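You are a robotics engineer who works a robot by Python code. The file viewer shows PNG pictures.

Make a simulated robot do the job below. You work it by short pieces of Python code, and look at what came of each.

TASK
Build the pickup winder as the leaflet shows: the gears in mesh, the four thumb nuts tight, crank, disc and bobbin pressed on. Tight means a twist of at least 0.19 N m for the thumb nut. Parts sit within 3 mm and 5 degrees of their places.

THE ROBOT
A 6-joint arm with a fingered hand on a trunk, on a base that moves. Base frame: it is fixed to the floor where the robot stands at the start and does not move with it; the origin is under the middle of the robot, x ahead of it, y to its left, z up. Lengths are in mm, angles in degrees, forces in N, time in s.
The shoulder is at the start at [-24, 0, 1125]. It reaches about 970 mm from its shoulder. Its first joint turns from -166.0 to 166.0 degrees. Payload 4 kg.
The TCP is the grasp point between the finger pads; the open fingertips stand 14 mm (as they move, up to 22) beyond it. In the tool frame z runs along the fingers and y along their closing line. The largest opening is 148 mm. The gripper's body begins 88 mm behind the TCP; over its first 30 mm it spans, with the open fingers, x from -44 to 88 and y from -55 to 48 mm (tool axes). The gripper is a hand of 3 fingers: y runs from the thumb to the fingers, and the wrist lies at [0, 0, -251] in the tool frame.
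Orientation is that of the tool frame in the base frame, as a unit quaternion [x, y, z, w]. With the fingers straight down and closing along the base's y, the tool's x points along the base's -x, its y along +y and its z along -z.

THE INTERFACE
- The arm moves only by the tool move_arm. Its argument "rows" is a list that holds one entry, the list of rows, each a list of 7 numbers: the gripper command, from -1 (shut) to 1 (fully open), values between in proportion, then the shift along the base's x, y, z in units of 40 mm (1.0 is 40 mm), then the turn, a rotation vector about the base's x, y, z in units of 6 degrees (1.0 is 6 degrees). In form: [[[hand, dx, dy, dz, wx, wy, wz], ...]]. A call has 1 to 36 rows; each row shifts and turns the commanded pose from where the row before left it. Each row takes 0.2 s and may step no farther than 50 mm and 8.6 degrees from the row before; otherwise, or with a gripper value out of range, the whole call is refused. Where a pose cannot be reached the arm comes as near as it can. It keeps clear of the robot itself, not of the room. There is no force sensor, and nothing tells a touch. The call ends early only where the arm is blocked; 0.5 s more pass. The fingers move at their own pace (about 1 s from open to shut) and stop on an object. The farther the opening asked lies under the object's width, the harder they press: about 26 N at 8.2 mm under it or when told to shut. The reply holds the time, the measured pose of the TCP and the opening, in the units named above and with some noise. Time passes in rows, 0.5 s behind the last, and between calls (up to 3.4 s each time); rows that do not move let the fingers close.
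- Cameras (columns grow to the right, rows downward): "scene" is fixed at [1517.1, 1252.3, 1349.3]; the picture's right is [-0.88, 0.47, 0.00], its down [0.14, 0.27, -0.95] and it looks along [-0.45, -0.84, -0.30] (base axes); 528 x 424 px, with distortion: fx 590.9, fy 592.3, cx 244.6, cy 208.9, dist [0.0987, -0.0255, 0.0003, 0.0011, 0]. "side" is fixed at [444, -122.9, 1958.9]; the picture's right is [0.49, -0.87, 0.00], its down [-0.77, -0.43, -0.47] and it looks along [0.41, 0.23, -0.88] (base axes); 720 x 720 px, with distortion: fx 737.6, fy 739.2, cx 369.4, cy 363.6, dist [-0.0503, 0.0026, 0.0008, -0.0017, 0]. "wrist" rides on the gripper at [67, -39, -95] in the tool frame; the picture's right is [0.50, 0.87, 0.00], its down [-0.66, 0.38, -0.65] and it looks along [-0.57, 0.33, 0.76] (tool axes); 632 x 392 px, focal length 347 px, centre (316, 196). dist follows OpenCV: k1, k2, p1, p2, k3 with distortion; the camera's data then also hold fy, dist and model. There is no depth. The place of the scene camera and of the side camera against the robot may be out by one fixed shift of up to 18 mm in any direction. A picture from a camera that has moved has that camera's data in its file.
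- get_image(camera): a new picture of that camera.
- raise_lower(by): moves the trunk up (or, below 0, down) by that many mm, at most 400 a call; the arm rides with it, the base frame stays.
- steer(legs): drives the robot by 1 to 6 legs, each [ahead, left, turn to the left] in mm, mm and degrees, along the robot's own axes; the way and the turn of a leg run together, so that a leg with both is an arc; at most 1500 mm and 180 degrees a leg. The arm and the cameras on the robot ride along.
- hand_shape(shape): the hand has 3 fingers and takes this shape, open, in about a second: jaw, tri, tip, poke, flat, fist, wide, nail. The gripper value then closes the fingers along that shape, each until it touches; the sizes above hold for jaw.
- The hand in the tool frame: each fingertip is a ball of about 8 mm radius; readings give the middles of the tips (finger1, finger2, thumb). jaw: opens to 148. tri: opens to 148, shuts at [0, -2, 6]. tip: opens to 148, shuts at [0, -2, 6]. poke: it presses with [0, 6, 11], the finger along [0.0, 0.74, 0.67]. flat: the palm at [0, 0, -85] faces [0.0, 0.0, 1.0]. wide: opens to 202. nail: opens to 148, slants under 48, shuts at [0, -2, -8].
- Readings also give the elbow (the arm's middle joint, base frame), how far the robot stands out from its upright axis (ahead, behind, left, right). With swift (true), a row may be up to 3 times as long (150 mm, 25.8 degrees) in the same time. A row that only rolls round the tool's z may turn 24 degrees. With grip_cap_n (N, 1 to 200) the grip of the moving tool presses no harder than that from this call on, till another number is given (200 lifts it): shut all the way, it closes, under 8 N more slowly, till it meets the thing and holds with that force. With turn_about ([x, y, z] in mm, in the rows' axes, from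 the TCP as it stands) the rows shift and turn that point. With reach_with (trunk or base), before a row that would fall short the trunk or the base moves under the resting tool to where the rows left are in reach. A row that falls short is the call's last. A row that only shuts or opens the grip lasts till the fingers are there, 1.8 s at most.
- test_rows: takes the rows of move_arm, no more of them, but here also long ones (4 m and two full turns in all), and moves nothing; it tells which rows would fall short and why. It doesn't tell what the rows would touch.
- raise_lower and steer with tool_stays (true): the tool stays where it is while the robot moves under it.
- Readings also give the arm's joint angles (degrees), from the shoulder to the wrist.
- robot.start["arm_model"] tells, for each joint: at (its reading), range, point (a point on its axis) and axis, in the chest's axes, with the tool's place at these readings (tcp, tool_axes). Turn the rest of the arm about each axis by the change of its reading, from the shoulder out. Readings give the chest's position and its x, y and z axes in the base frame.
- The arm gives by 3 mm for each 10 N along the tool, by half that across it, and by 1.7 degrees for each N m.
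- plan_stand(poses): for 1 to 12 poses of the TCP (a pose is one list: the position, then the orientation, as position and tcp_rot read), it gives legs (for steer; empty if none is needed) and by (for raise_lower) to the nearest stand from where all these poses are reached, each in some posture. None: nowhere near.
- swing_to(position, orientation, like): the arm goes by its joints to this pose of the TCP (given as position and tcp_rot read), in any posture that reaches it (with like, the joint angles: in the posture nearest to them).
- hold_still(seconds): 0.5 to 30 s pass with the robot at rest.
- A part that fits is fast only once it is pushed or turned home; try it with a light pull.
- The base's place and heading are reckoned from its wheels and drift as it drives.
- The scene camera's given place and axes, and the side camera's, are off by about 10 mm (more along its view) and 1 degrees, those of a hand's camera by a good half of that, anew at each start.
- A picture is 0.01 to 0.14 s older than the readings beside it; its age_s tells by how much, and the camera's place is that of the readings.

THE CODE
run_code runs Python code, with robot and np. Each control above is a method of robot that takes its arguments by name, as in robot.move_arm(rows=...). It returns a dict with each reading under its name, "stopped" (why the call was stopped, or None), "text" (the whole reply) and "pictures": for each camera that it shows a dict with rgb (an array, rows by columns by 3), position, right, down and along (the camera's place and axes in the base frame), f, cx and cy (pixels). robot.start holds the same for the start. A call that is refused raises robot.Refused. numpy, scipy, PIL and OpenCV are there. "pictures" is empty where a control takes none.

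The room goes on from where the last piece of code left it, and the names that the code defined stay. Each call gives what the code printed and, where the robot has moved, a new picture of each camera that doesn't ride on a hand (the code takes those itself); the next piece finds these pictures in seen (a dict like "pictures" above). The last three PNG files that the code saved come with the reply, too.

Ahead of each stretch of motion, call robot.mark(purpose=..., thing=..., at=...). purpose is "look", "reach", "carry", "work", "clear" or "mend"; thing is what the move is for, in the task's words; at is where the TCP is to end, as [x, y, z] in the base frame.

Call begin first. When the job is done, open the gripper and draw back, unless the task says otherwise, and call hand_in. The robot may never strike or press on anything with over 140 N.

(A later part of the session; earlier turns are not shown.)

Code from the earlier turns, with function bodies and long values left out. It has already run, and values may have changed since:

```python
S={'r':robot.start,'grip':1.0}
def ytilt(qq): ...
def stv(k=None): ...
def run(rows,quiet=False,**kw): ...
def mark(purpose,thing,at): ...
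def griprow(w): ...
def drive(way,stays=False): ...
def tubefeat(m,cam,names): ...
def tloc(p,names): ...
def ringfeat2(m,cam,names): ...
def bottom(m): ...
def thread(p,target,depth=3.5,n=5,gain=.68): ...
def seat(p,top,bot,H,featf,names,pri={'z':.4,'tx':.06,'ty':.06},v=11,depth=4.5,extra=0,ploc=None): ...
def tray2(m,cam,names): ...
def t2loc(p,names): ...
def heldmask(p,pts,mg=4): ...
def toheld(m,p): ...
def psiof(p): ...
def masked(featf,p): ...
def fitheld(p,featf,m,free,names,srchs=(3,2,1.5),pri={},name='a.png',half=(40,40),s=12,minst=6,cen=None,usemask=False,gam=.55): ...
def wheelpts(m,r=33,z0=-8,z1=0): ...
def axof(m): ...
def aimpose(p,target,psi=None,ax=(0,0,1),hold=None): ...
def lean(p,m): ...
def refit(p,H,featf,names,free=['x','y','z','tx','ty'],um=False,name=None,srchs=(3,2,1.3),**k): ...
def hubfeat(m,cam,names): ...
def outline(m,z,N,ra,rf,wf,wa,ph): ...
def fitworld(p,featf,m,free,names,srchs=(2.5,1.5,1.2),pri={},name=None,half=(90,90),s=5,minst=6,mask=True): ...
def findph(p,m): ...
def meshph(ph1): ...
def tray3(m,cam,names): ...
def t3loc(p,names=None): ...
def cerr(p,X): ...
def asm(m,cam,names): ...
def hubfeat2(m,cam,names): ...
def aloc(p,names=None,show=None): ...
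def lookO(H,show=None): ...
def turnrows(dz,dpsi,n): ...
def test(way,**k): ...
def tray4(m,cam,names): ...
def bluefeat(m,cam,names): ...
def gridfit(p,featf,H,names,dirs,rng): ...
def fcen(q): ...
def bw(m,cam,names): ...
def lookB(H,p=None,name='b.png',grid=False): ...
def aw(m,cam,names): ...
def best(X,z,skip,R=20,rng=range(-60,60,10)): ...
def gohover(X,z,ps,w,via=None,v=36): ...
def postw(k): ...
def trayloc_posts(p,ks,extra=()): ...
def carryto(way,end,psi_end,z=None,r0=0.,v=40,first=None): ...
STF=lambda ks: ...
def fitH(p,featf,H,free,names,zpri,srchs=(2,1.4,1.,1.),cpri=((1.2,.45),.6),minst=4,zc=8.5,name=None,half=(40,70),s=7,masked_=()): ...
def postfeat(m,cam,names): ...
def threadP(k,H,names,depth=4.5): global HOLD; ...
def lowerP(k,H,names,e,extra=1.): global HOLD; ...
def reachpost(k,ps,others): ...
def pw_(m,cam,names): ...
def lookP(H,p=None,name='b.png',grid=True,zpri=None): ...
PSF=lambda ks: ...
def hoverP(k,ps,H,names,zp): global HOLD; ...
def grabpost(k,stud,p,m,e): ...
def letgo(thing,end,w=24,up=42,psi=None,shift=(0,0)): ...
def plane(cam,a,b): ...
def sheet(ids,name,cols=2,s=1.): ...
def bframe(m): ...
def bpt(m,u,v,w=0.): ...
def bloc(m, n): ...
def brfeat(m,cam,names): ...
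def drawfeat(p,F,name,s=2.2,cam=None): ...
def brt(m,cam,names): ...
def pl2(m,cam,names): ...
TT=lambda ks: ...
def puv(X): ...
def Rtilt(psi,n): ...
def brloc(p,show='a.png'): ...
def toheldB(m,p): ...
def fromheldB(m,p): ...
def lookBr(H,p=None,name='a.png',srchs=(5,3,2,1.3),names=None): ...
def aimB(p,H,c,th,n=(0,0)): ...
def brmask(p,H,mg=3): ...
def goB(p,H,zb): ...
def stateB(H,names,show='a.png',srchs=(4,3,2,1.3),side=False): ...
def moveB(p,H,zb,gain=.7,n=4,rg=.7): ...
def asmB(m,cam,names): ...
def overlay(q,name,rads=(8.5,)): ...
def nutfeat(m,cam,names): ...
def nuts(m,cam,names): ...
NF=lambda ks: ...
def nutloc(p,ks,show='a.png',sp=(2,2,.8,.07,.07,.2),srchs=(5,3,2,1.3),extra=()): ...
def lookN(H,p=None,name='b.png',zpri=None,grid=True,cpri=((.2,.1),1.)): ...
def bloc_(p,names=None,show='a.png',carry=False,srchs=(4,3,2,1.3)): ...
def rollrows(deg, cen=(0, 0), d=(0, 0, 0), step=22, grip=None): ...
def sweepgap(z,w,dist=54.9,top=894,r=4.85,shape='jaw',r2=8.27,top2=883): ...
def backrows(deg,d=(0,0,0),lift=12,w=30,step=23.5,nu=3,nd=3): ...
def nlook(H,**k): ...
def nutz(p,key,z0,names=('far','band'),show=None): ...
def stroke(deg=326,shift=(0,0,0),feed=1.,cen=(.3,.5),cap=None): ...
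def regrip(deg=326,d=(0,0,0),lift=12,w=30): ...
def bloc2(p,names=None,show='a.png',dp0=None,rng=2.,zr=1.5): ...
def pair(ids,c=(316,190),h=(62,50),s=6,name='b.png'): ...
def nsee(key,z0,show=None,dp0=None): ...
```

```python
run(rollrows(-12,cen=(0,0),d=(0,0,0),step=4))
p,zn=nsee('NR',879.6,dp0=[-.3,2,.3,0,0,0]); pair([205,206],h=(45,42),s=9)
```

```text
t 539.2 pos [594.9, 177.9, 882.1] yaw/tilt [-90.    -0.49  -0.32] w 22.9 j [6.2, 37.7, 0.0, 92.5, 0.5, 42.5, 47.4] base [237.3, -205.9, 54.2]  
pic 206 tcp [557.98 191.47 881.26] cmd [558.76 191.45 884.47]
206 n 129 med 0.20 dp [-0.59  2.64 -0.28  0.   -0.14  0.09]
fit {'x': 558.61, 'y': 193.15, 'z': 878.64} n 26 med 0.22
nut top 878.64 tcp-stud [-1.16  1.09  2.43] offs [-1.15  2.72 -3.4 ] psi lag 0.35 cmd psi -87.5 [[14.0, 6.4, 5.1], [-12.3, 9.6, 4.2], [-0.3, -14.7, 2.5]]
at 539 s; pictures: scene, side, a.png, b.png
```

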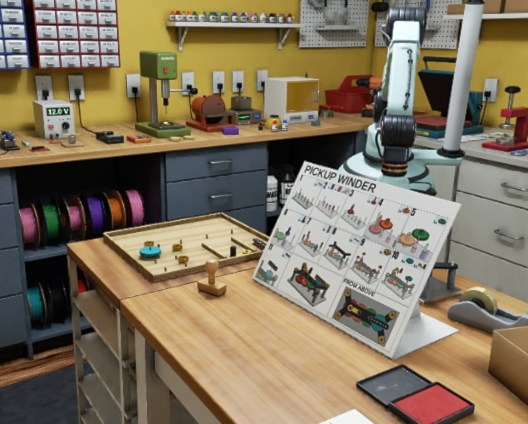

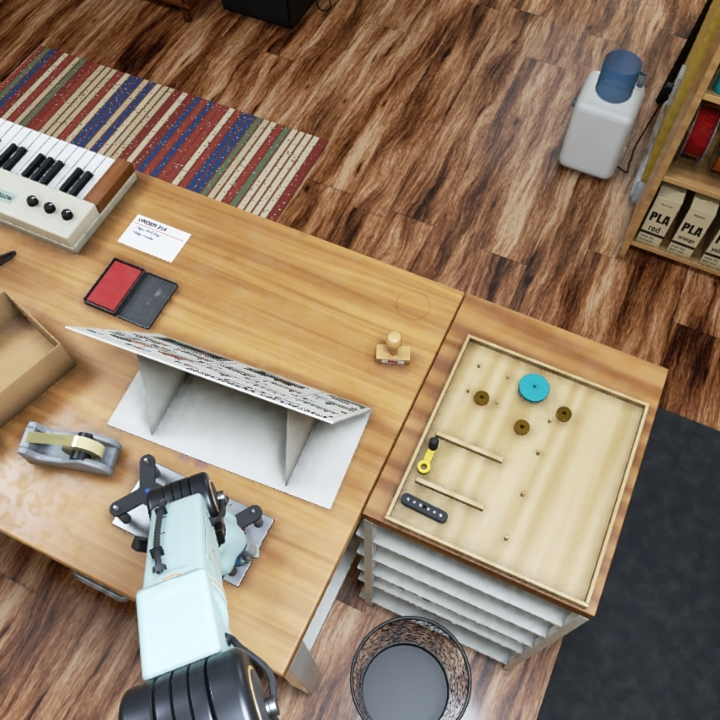

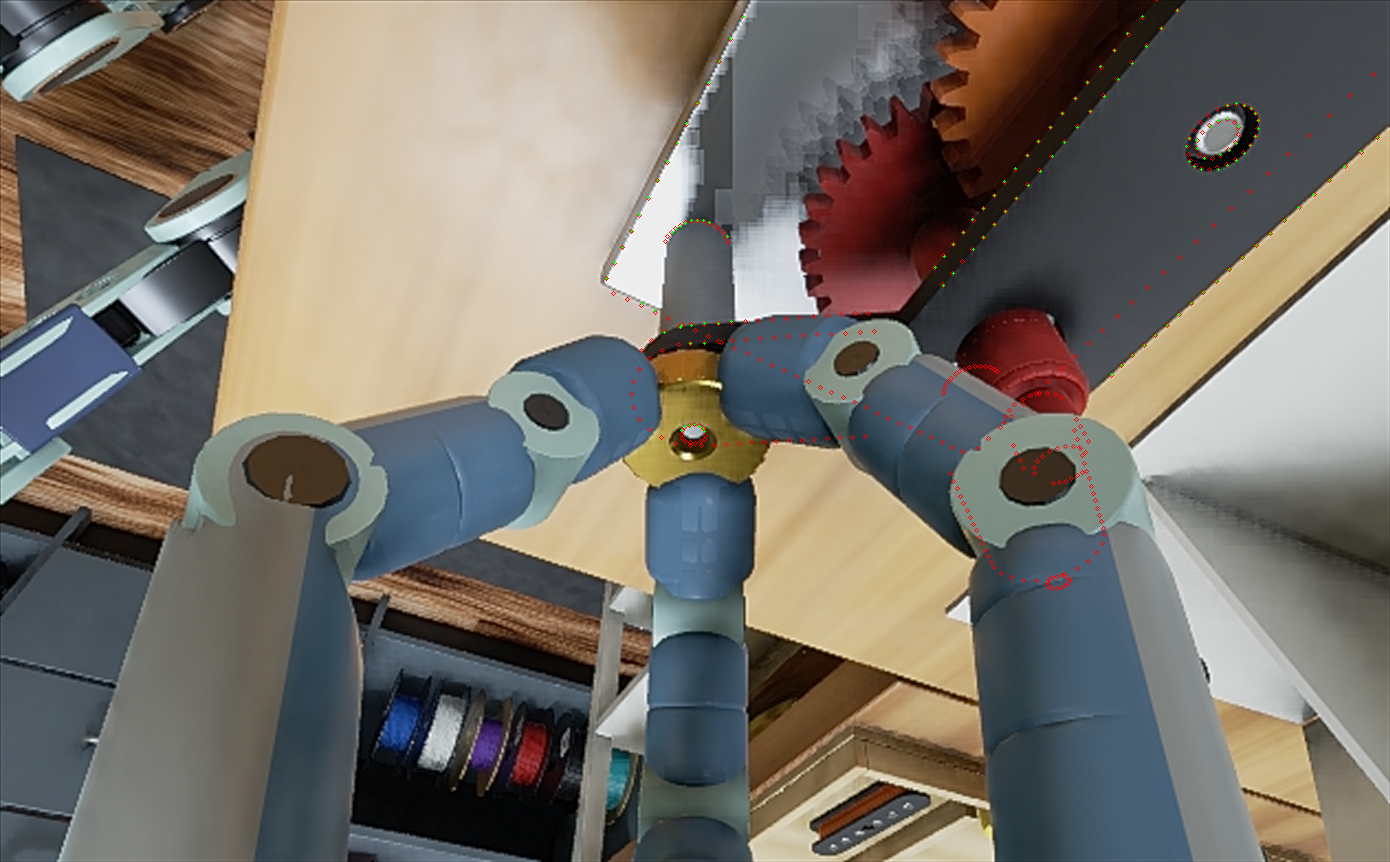

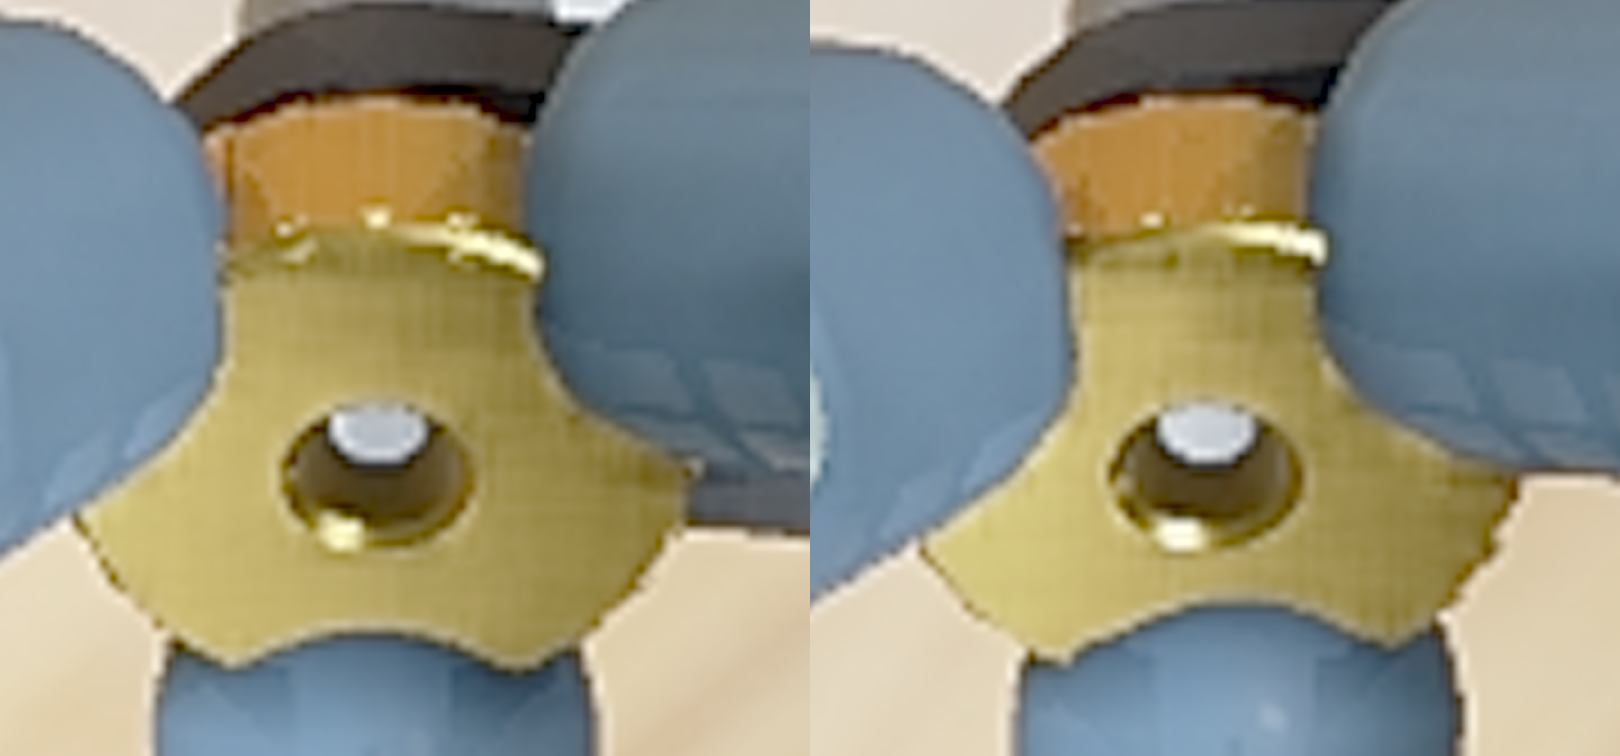

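```python
run(rollrows(-12,cen=(0,0),d=(0,0,0),step=4))
p,zn=nsee('NR',879.6,dp0=[-.3,2,.3,0,0,0]); pair([206,207],h=(45,42),s=9)
print('finger az',[round(np.degrees(np.arctan2(f[1],f[0])),1) for f in p['r']['fingertips']],'R',[round(np.hypot(f[0],f[1]),1) for f in p['r']['fingertips']])
```

```text
t 540.2 pos [594.8, 178.2, 882.1] yaw/tilt [-101.93   -0.5    -0.11] w 22.7 j [6.2, 37.8, 0.0, 92.3, 0.5, 42.8, 59.3] base [237.3, -205.9, 54.2]  
pic 207 tcp [558.18 191.9  881.04] cmd [558.76 191.45 884.47]
207 n 135 med 0.21 dp [-1.06  2.9   0.1  -0.02 -0.19  0.15]
fit {'x': 558.55, 'y': 193.14, 'z': 878.6} n 27 med 0.38
nut top 878.60 tcp-stud [-1.25  1.71  2.66] offs [-1.25  3.35 -3.21] psi lag 0.51 cmd psi -99.5 [[14.0, 6.4, 5.1], [-12.3, 9.6, 4.2], [-0.3, -14.7, 2.5]]
finger az [np.float64(24.6), np.float64(142.0), np.float64(-91.2)] R [np.float64(15.4), np.float64(15.6), np.float64(14.7)]
at 540 s; pictures: scene, side, a.png, b.png
```

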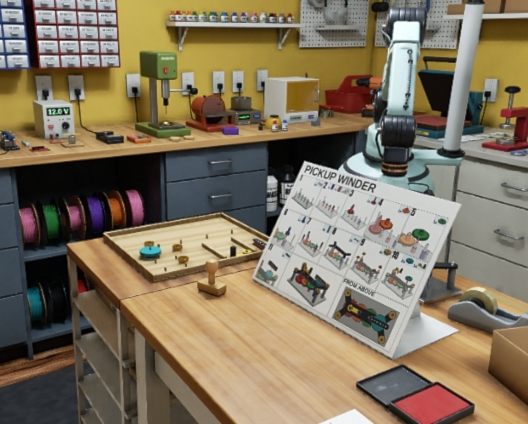

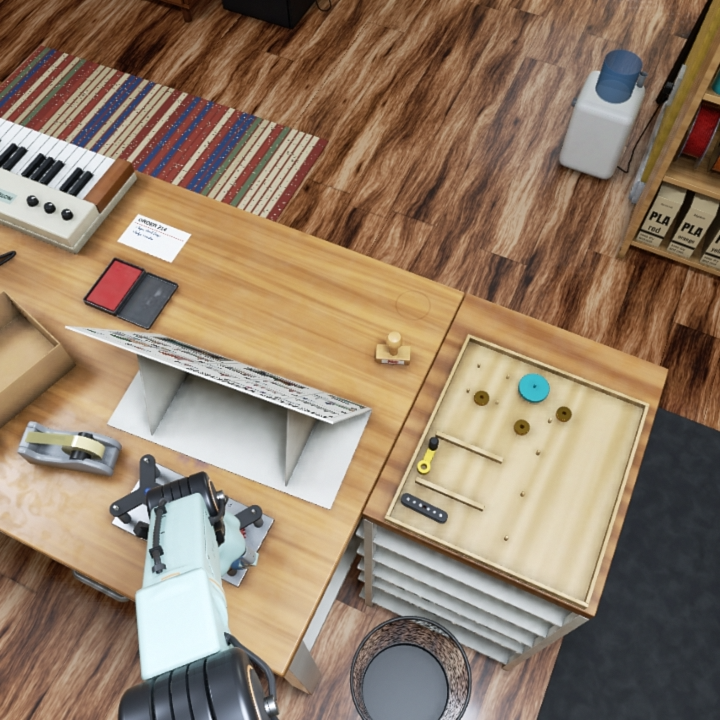

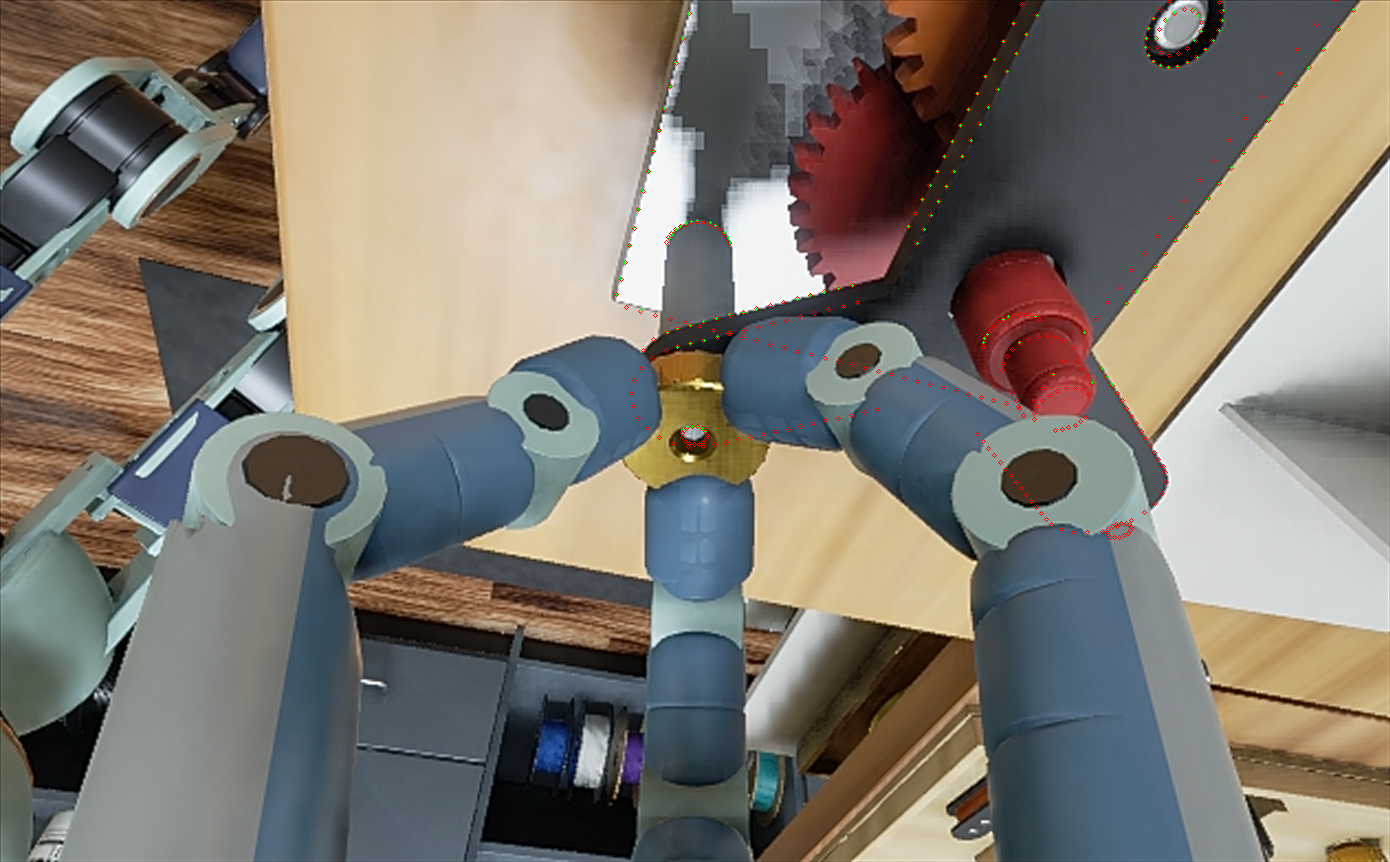

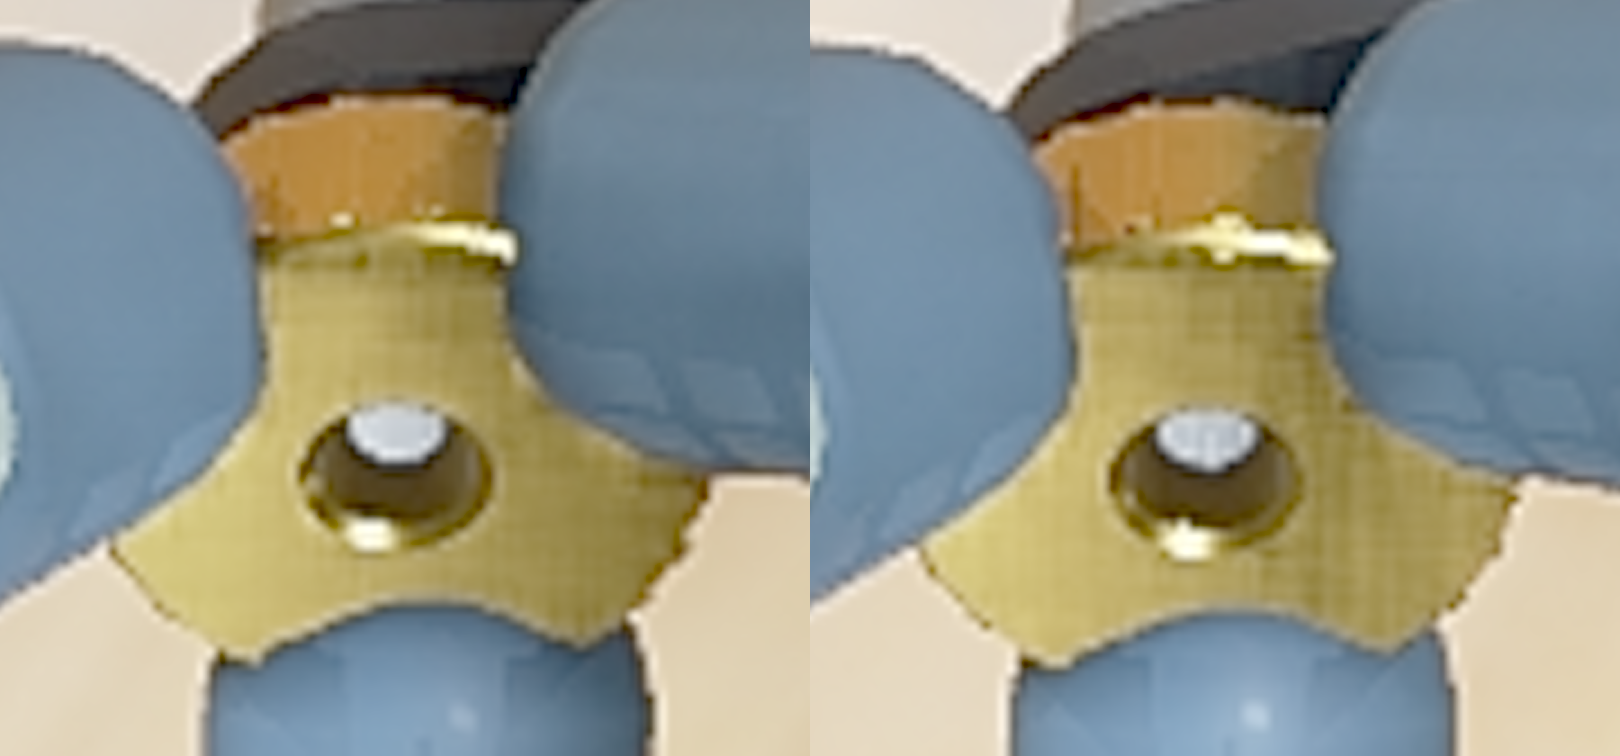

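```python
def fz(p): print('finger az',[round(float(np.degrees(np.arctan2(f[1],f[0]))),1) for f in p['r']['fingertips']],'R',[round(float(np.hypot(f[0],f[1])),1) for f in p['r']['fingertips']],'lag by reading %.2f'%((ytilt(p['r']['tcp_rot'])[0]+stv()[2]-ytilt(S['cR'].as_quat())[0]+180)%360-180))
run(rollrows(-14,cen=(0,0),d=(0,0,0),step=5))
p,zn=nsee('NR',879.6,dp0=[-.3,2,.3,0,0,0]); pair([207,208],h=(45,42),s=9); fz(p)
```

```text
t 541.3 pos [594.6, 178.3, 882.3] yaw/tilt [-115.89   -0.35   -0.09] w 22.6 j [6.3, 37.5, 0.0, 92.7, 0.7, 42.3, 73.1] base [237.4, -205.9, 54.2]  
pic 208 tcp [558.28 191.82 881.71] cmd [558.76 191.45 884.47]
208 n 139 med 0.25 dp [-0.93  3.3  -0.56 -0.1  -0.19 -0.16]
fit {'x': 558.56, 'y': 193.05, 'z': 878.21} n 19 med 0.40
nut top 878.21 tcp-stud [-1.49  1.82  3.1 ] offs [-1.49  3.45 -3.16] psi lag 0.20 cmd psi -113.5 [[14.1, 6.8, 5.7], [-12.3, 9.6, 4.2], [-0.3, -14.7, 2.5]]
finger az [25.7, 142.0, -91.2] R [15.7, 15.6, 14.7] lag by reading 0.37
at 541 s; pictures: scene, side, a.png, b.png
```

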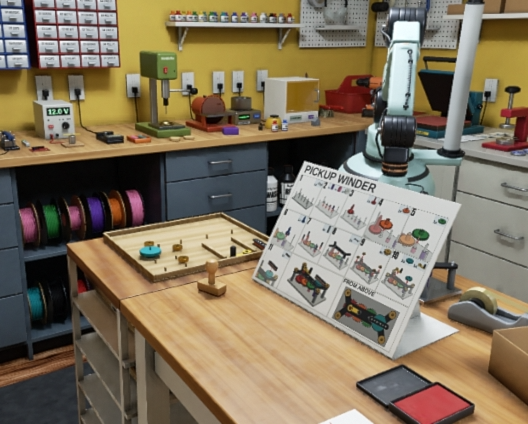

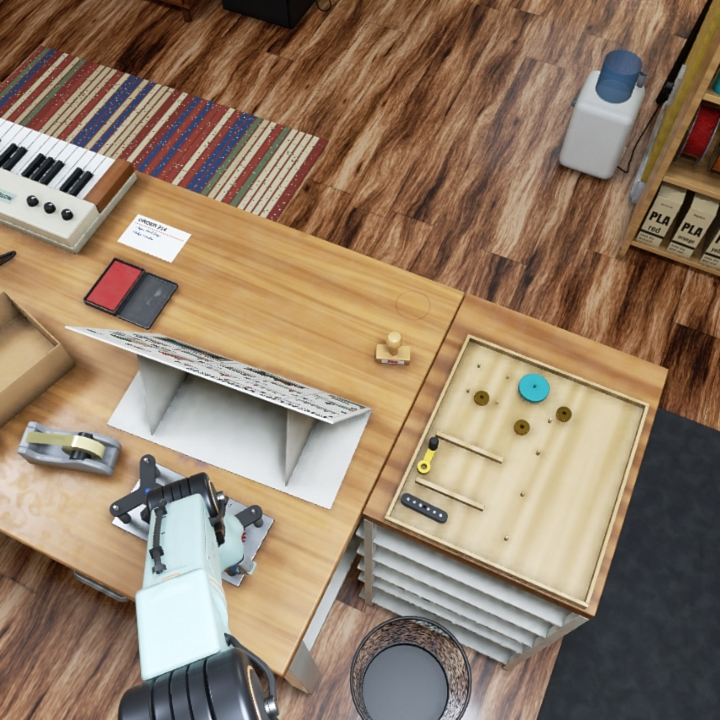

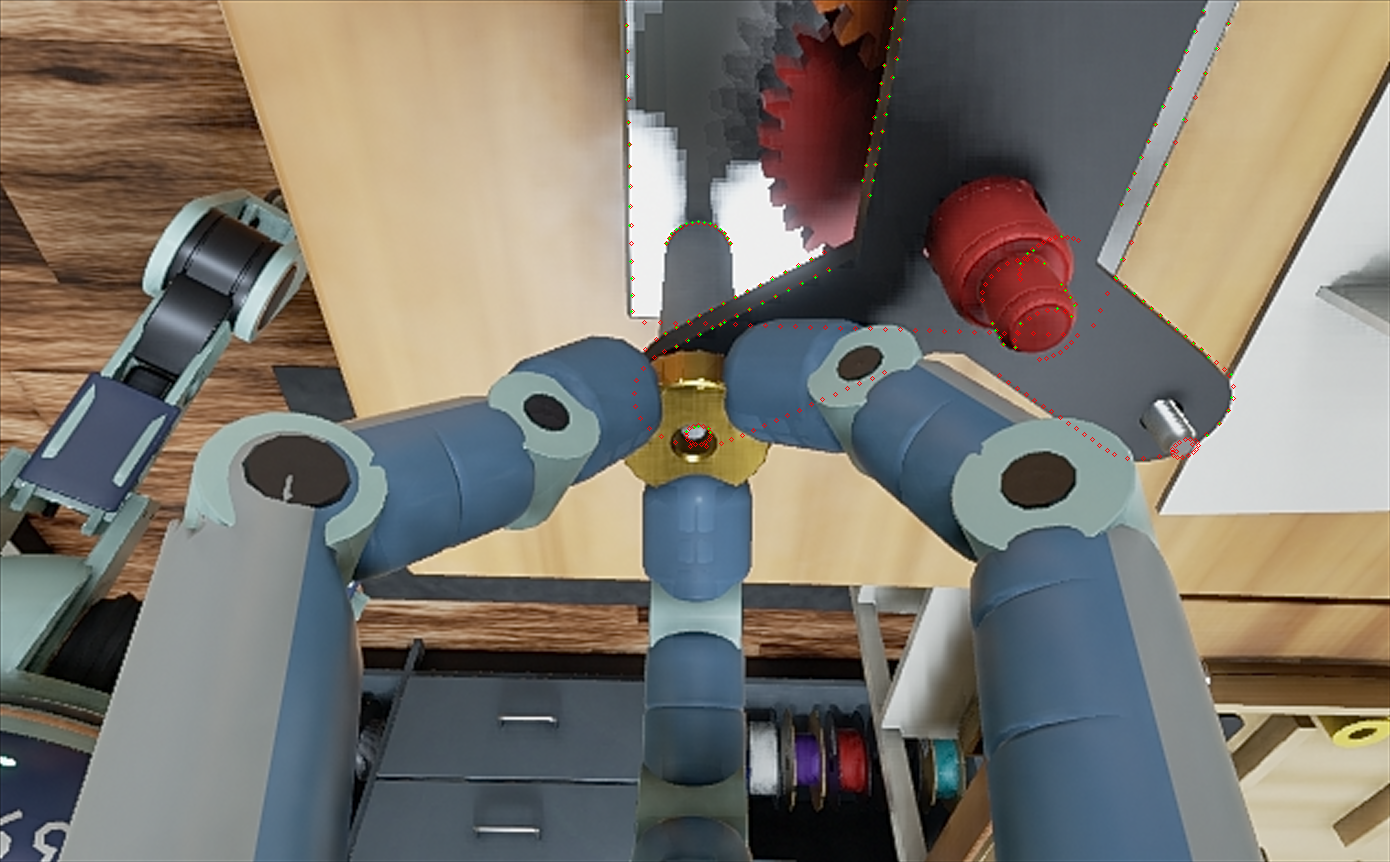

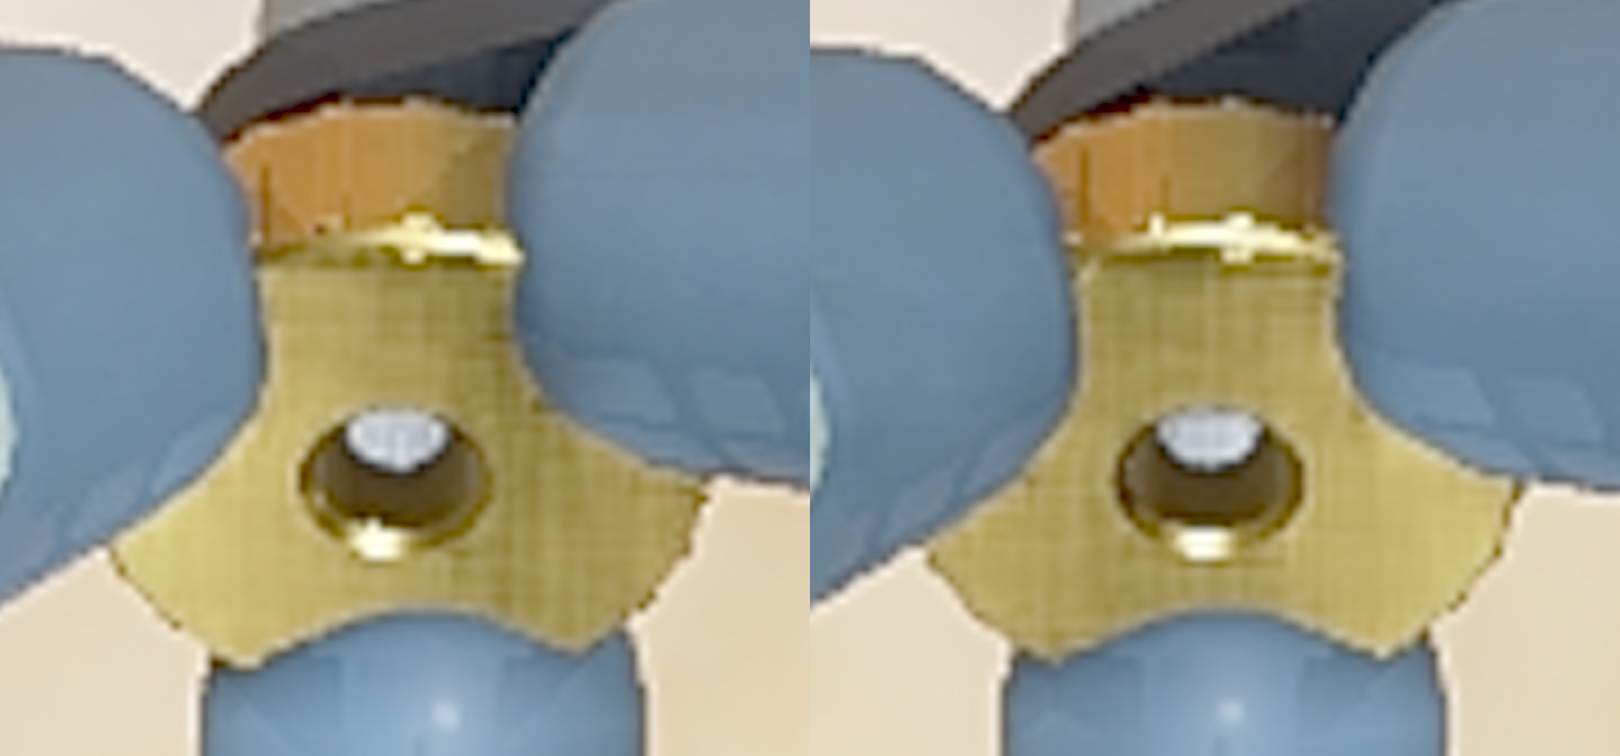

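```python
run(rollrows(-7.5,cen=(0,0),d=(0,0,0),step=4))
p,zn=nsee('NR',879.6,dp0=[-.3,2,.3,0,0,0]); pair([208,209],h=(45,42),s=9); fz(p)
```

```text
t 541.9 pos [595.3, 179.3, 882.0] yaw/tilt [-123.13   -0.46   -0.12] w 21.4 j [6.2, 37.7, 0.0, 92.3, 0.6, 42.8, 80.3] base [237.3, -205.9, 54.2]  
pic 209 tcp [558.47 192.69 881.89] cmd [558.76 191.45 884.47]
209 n 143 med 0.20 dp [-0.3   2.77 -0.59 -0.03  0.01 -0.02]
fit {'x': 558.49, 'y': 193.23, 'z': 878.46} n 24 med 0.25
nut top 878.46 tcp-stud [-0.78  2.33  2.88] offs [-0.77  3.96 -3.13] psi lag 0.71 cmd psi -121.0 [[13.7, 7.4, 4.2], [-12.9, 8.1, 3.8], [-0.3, -14.7, 2.5]]
finger az [28.4, 147.9, -91.2] R [15.6, 15.2, 14.7] lag by reading 0.63
at 542 s; pictures: scene, side, a.png, b.png
```

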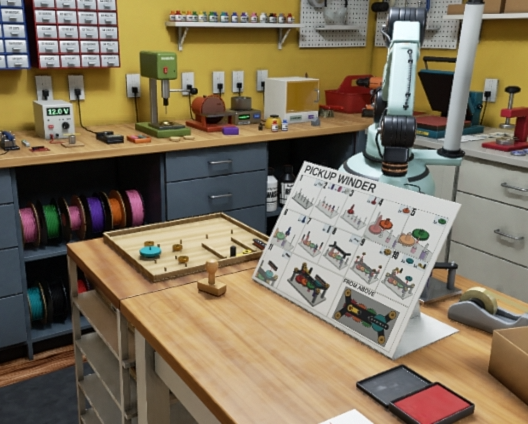

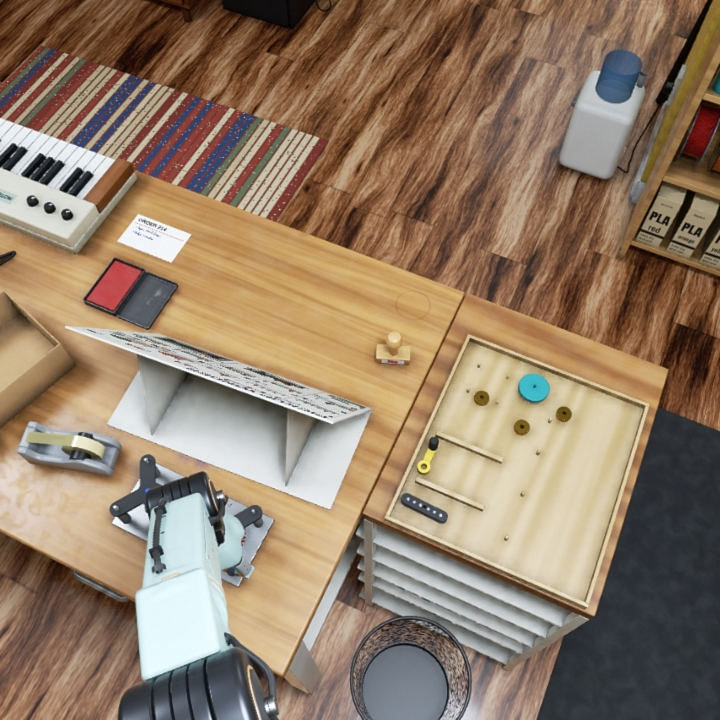

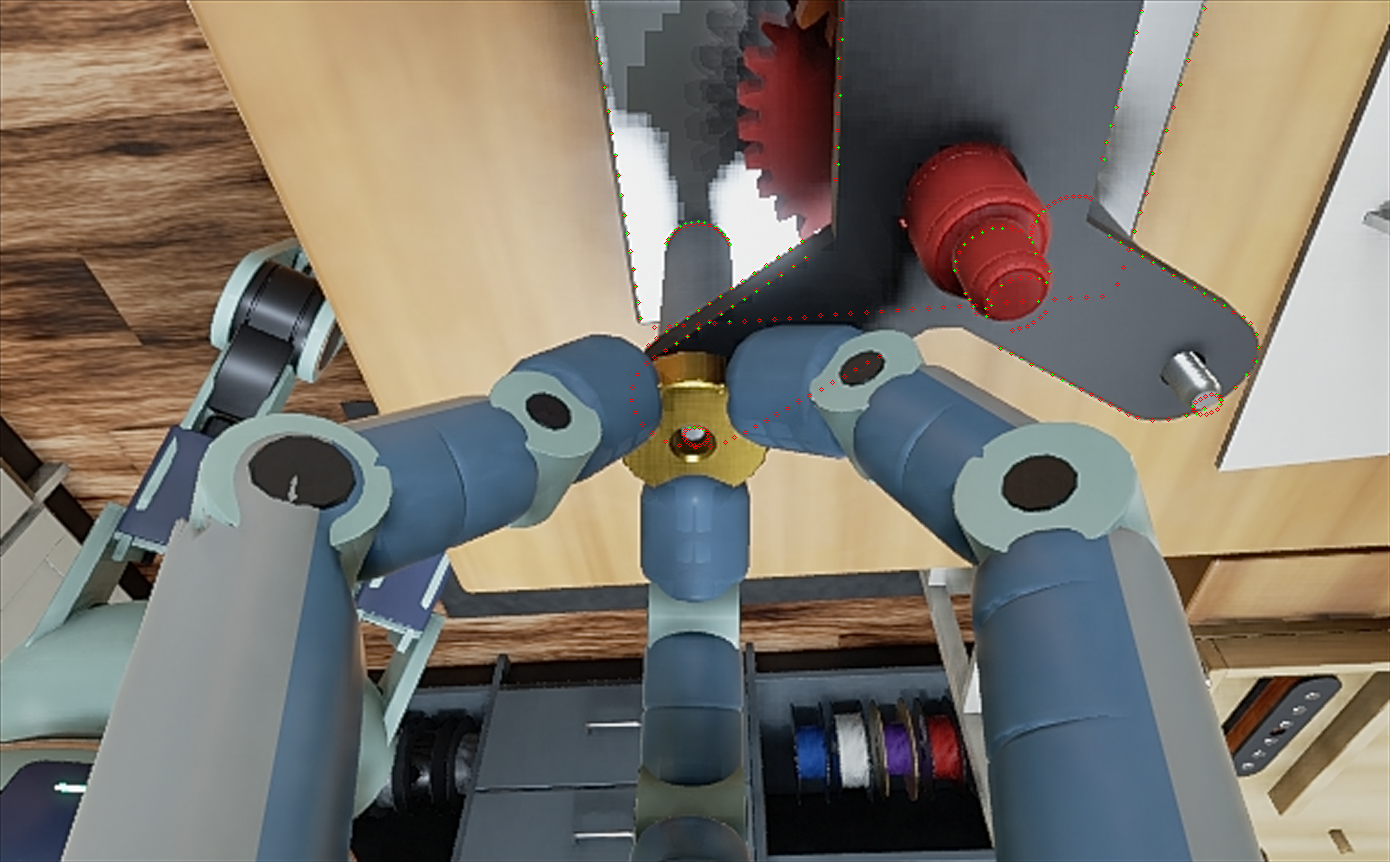

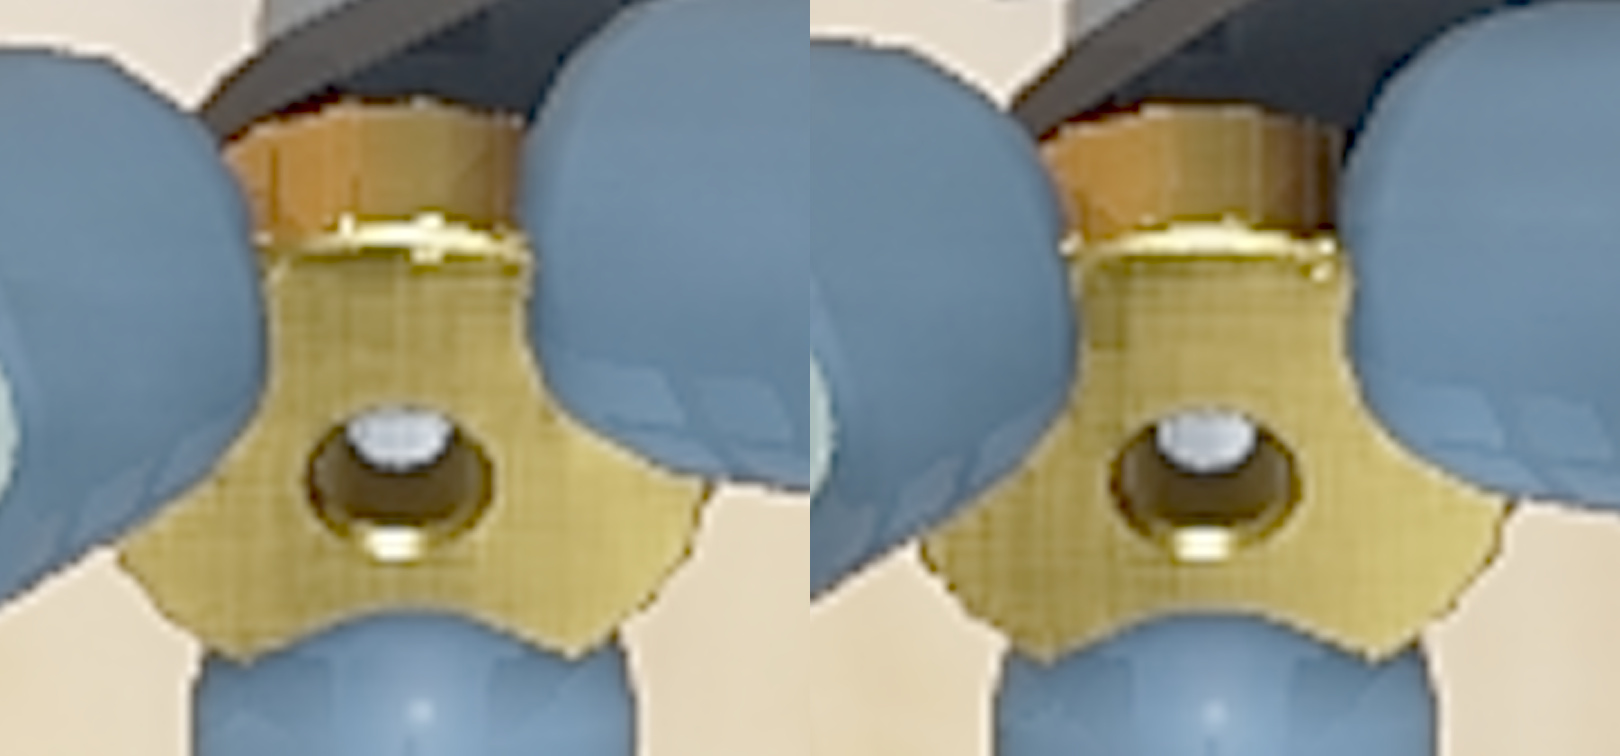

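```python
run(rollrows(-19,cen=(0,0),d=(0,0,0),step=5))
p,zn=nsee('NR',879.6,dp0=[-.3,2,.3,0,0,0]); pair([209,210],h=(45,42),s=9); fz(p)
```

```text
t 543.1 pos [594.9, 179.5, 881.8] yaw/tilt [-142.19   -0.47   -0.04] w 21.4 j [6.2, 37.7, 0.0, 92.4, 0.9, 42.7, 99.3] base [237.4, -205.9, 54.2]  
pic 210 tcp [557.52 192.61 881.76] cmd [558.76 191.45 884.47]
210 n 133 med 0.18 dp [-0.1   3.08 -0.79 -0.12 -0.14  0.11]
fit {'x': 558.39, 'y': 193.14, 'z': 878.19} n 18 med 0.31
nut top 878.19 tcp-stud [-1.11  2.37  2.87] offs [-1.1   4.   -3.41] psi lag 0.66 cmd psi -140.0 [[13.9, 8.1, 4.7], [-12.4, 9.0, 4.6], [-0.3, -14.7, 2.5]]
finger az [30.2, 144.0, -91.2] R [16.1, 15.3, 14.7] lag by reading 0.57
at 543 s; pictures: scene, side, a.png, b.png
```

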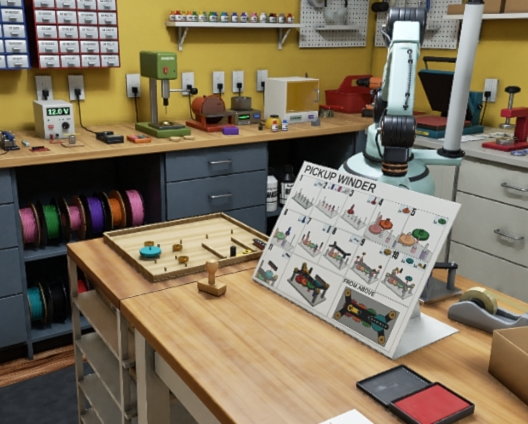

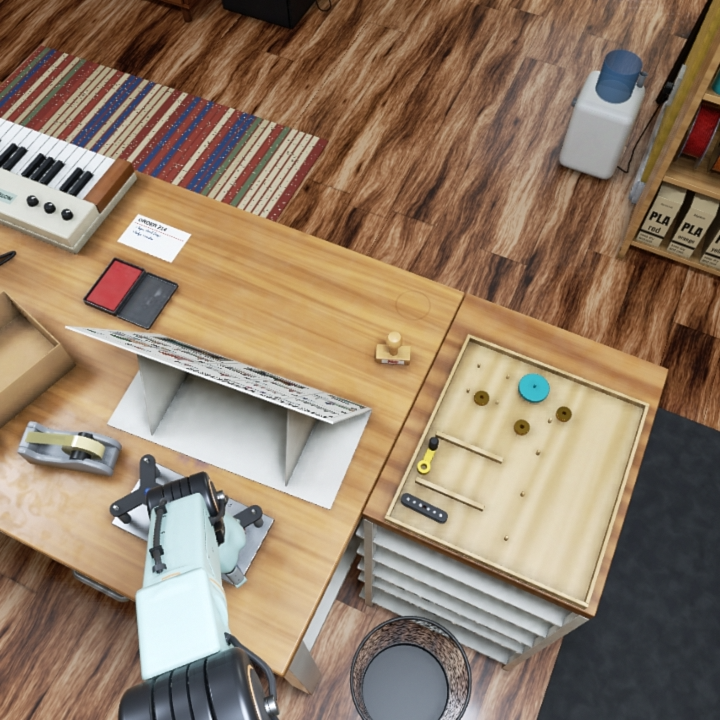

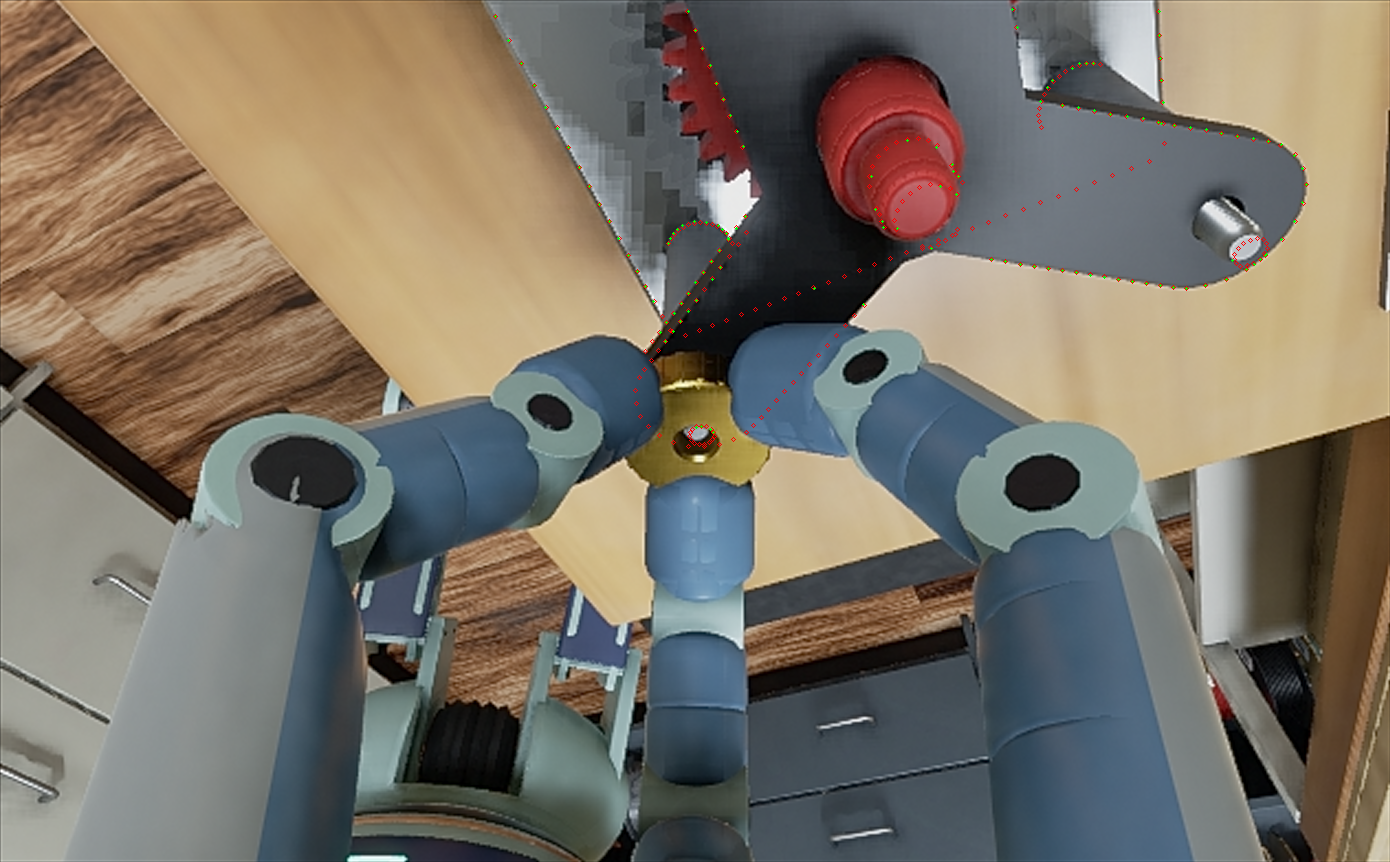

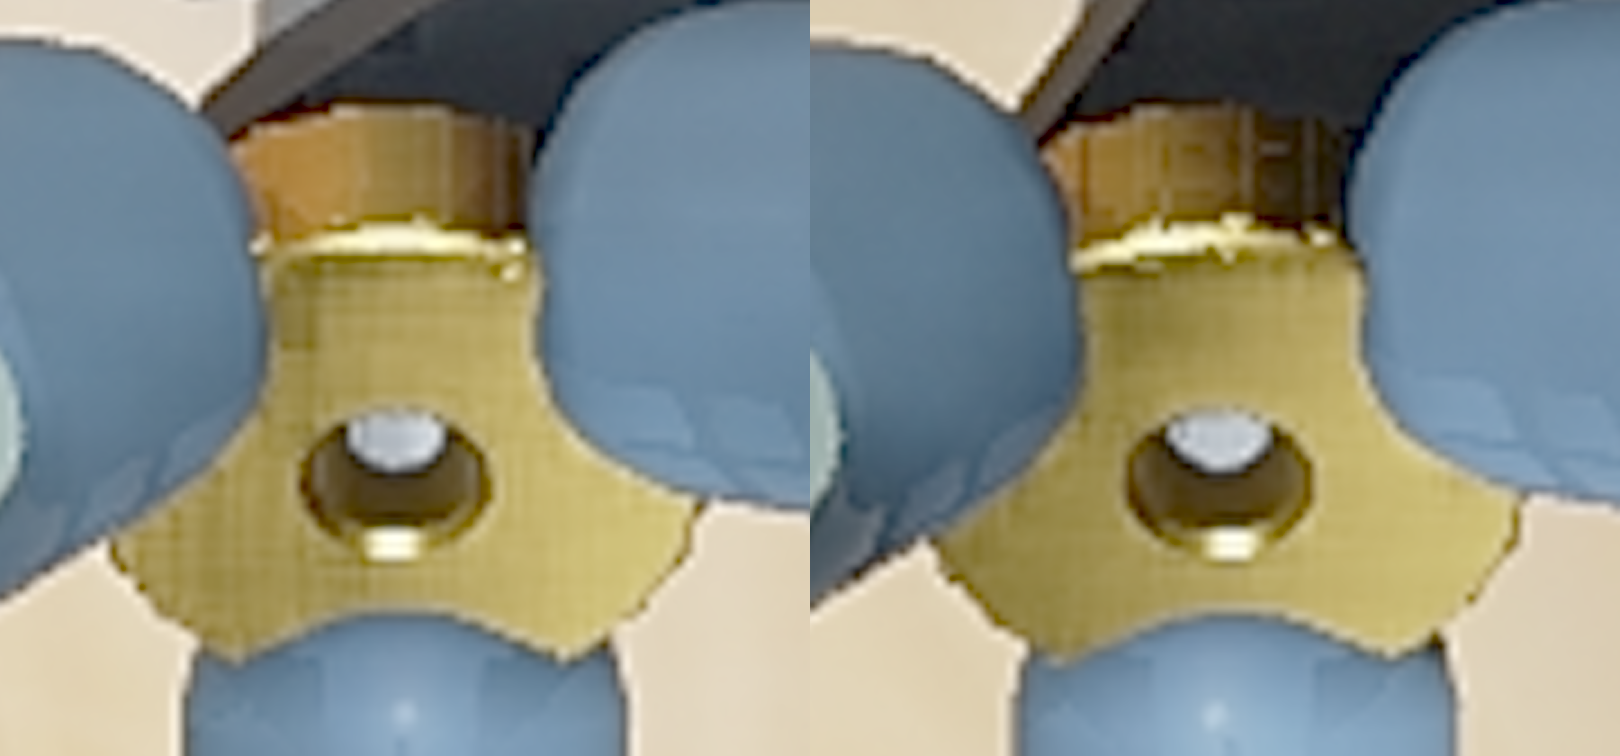

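```python
mark('clear','thumb nut',[558.8,192,884.5])
run(griprow(32))
p,zn=nsee('NR',879.6,dp0=[-.3,2,.3,0,0,0]); pair([210,211],h=(45,42),s=9); fz(p)
```

```text
t 544.2 pos [594.4, 179.6, 881.7] yaw/tilt [-142.55   -0.33   -0.11] w 31.0 j [6.2, 37.7, 0.0, 92.2, 1.0, 42.8, 99.6] base [237.4, -205.9, 54.2]  
pic 211 tcp [557.49 193.83 881.75] cmd [558.76 191.45 884.47]
211 n 146 med 0.21 dp [ 0.17  3.14 -0.4  -0.09 -0.09  0.1 ]
fit {'x': 558.65, 'y': 193.12, 'z': 878.15} n 19 med 0.24
nut top 878.15 tcp-stud [-0.96  3.7   3.27] offs [-0.96  5.34 -3.05] psi lag 0.33 cmd psi -140.0 [[18.1, 11.2, 6.2], [-16.1, 11.9, 4.3], [0.2, -18.3, 4.3]]
finger az [31.7, 143.5, -89.4] R [21.3, 20.0, 18.3] lag by reading 0.21
at 544 s; pictures: scene, side, a.png, b.png
```

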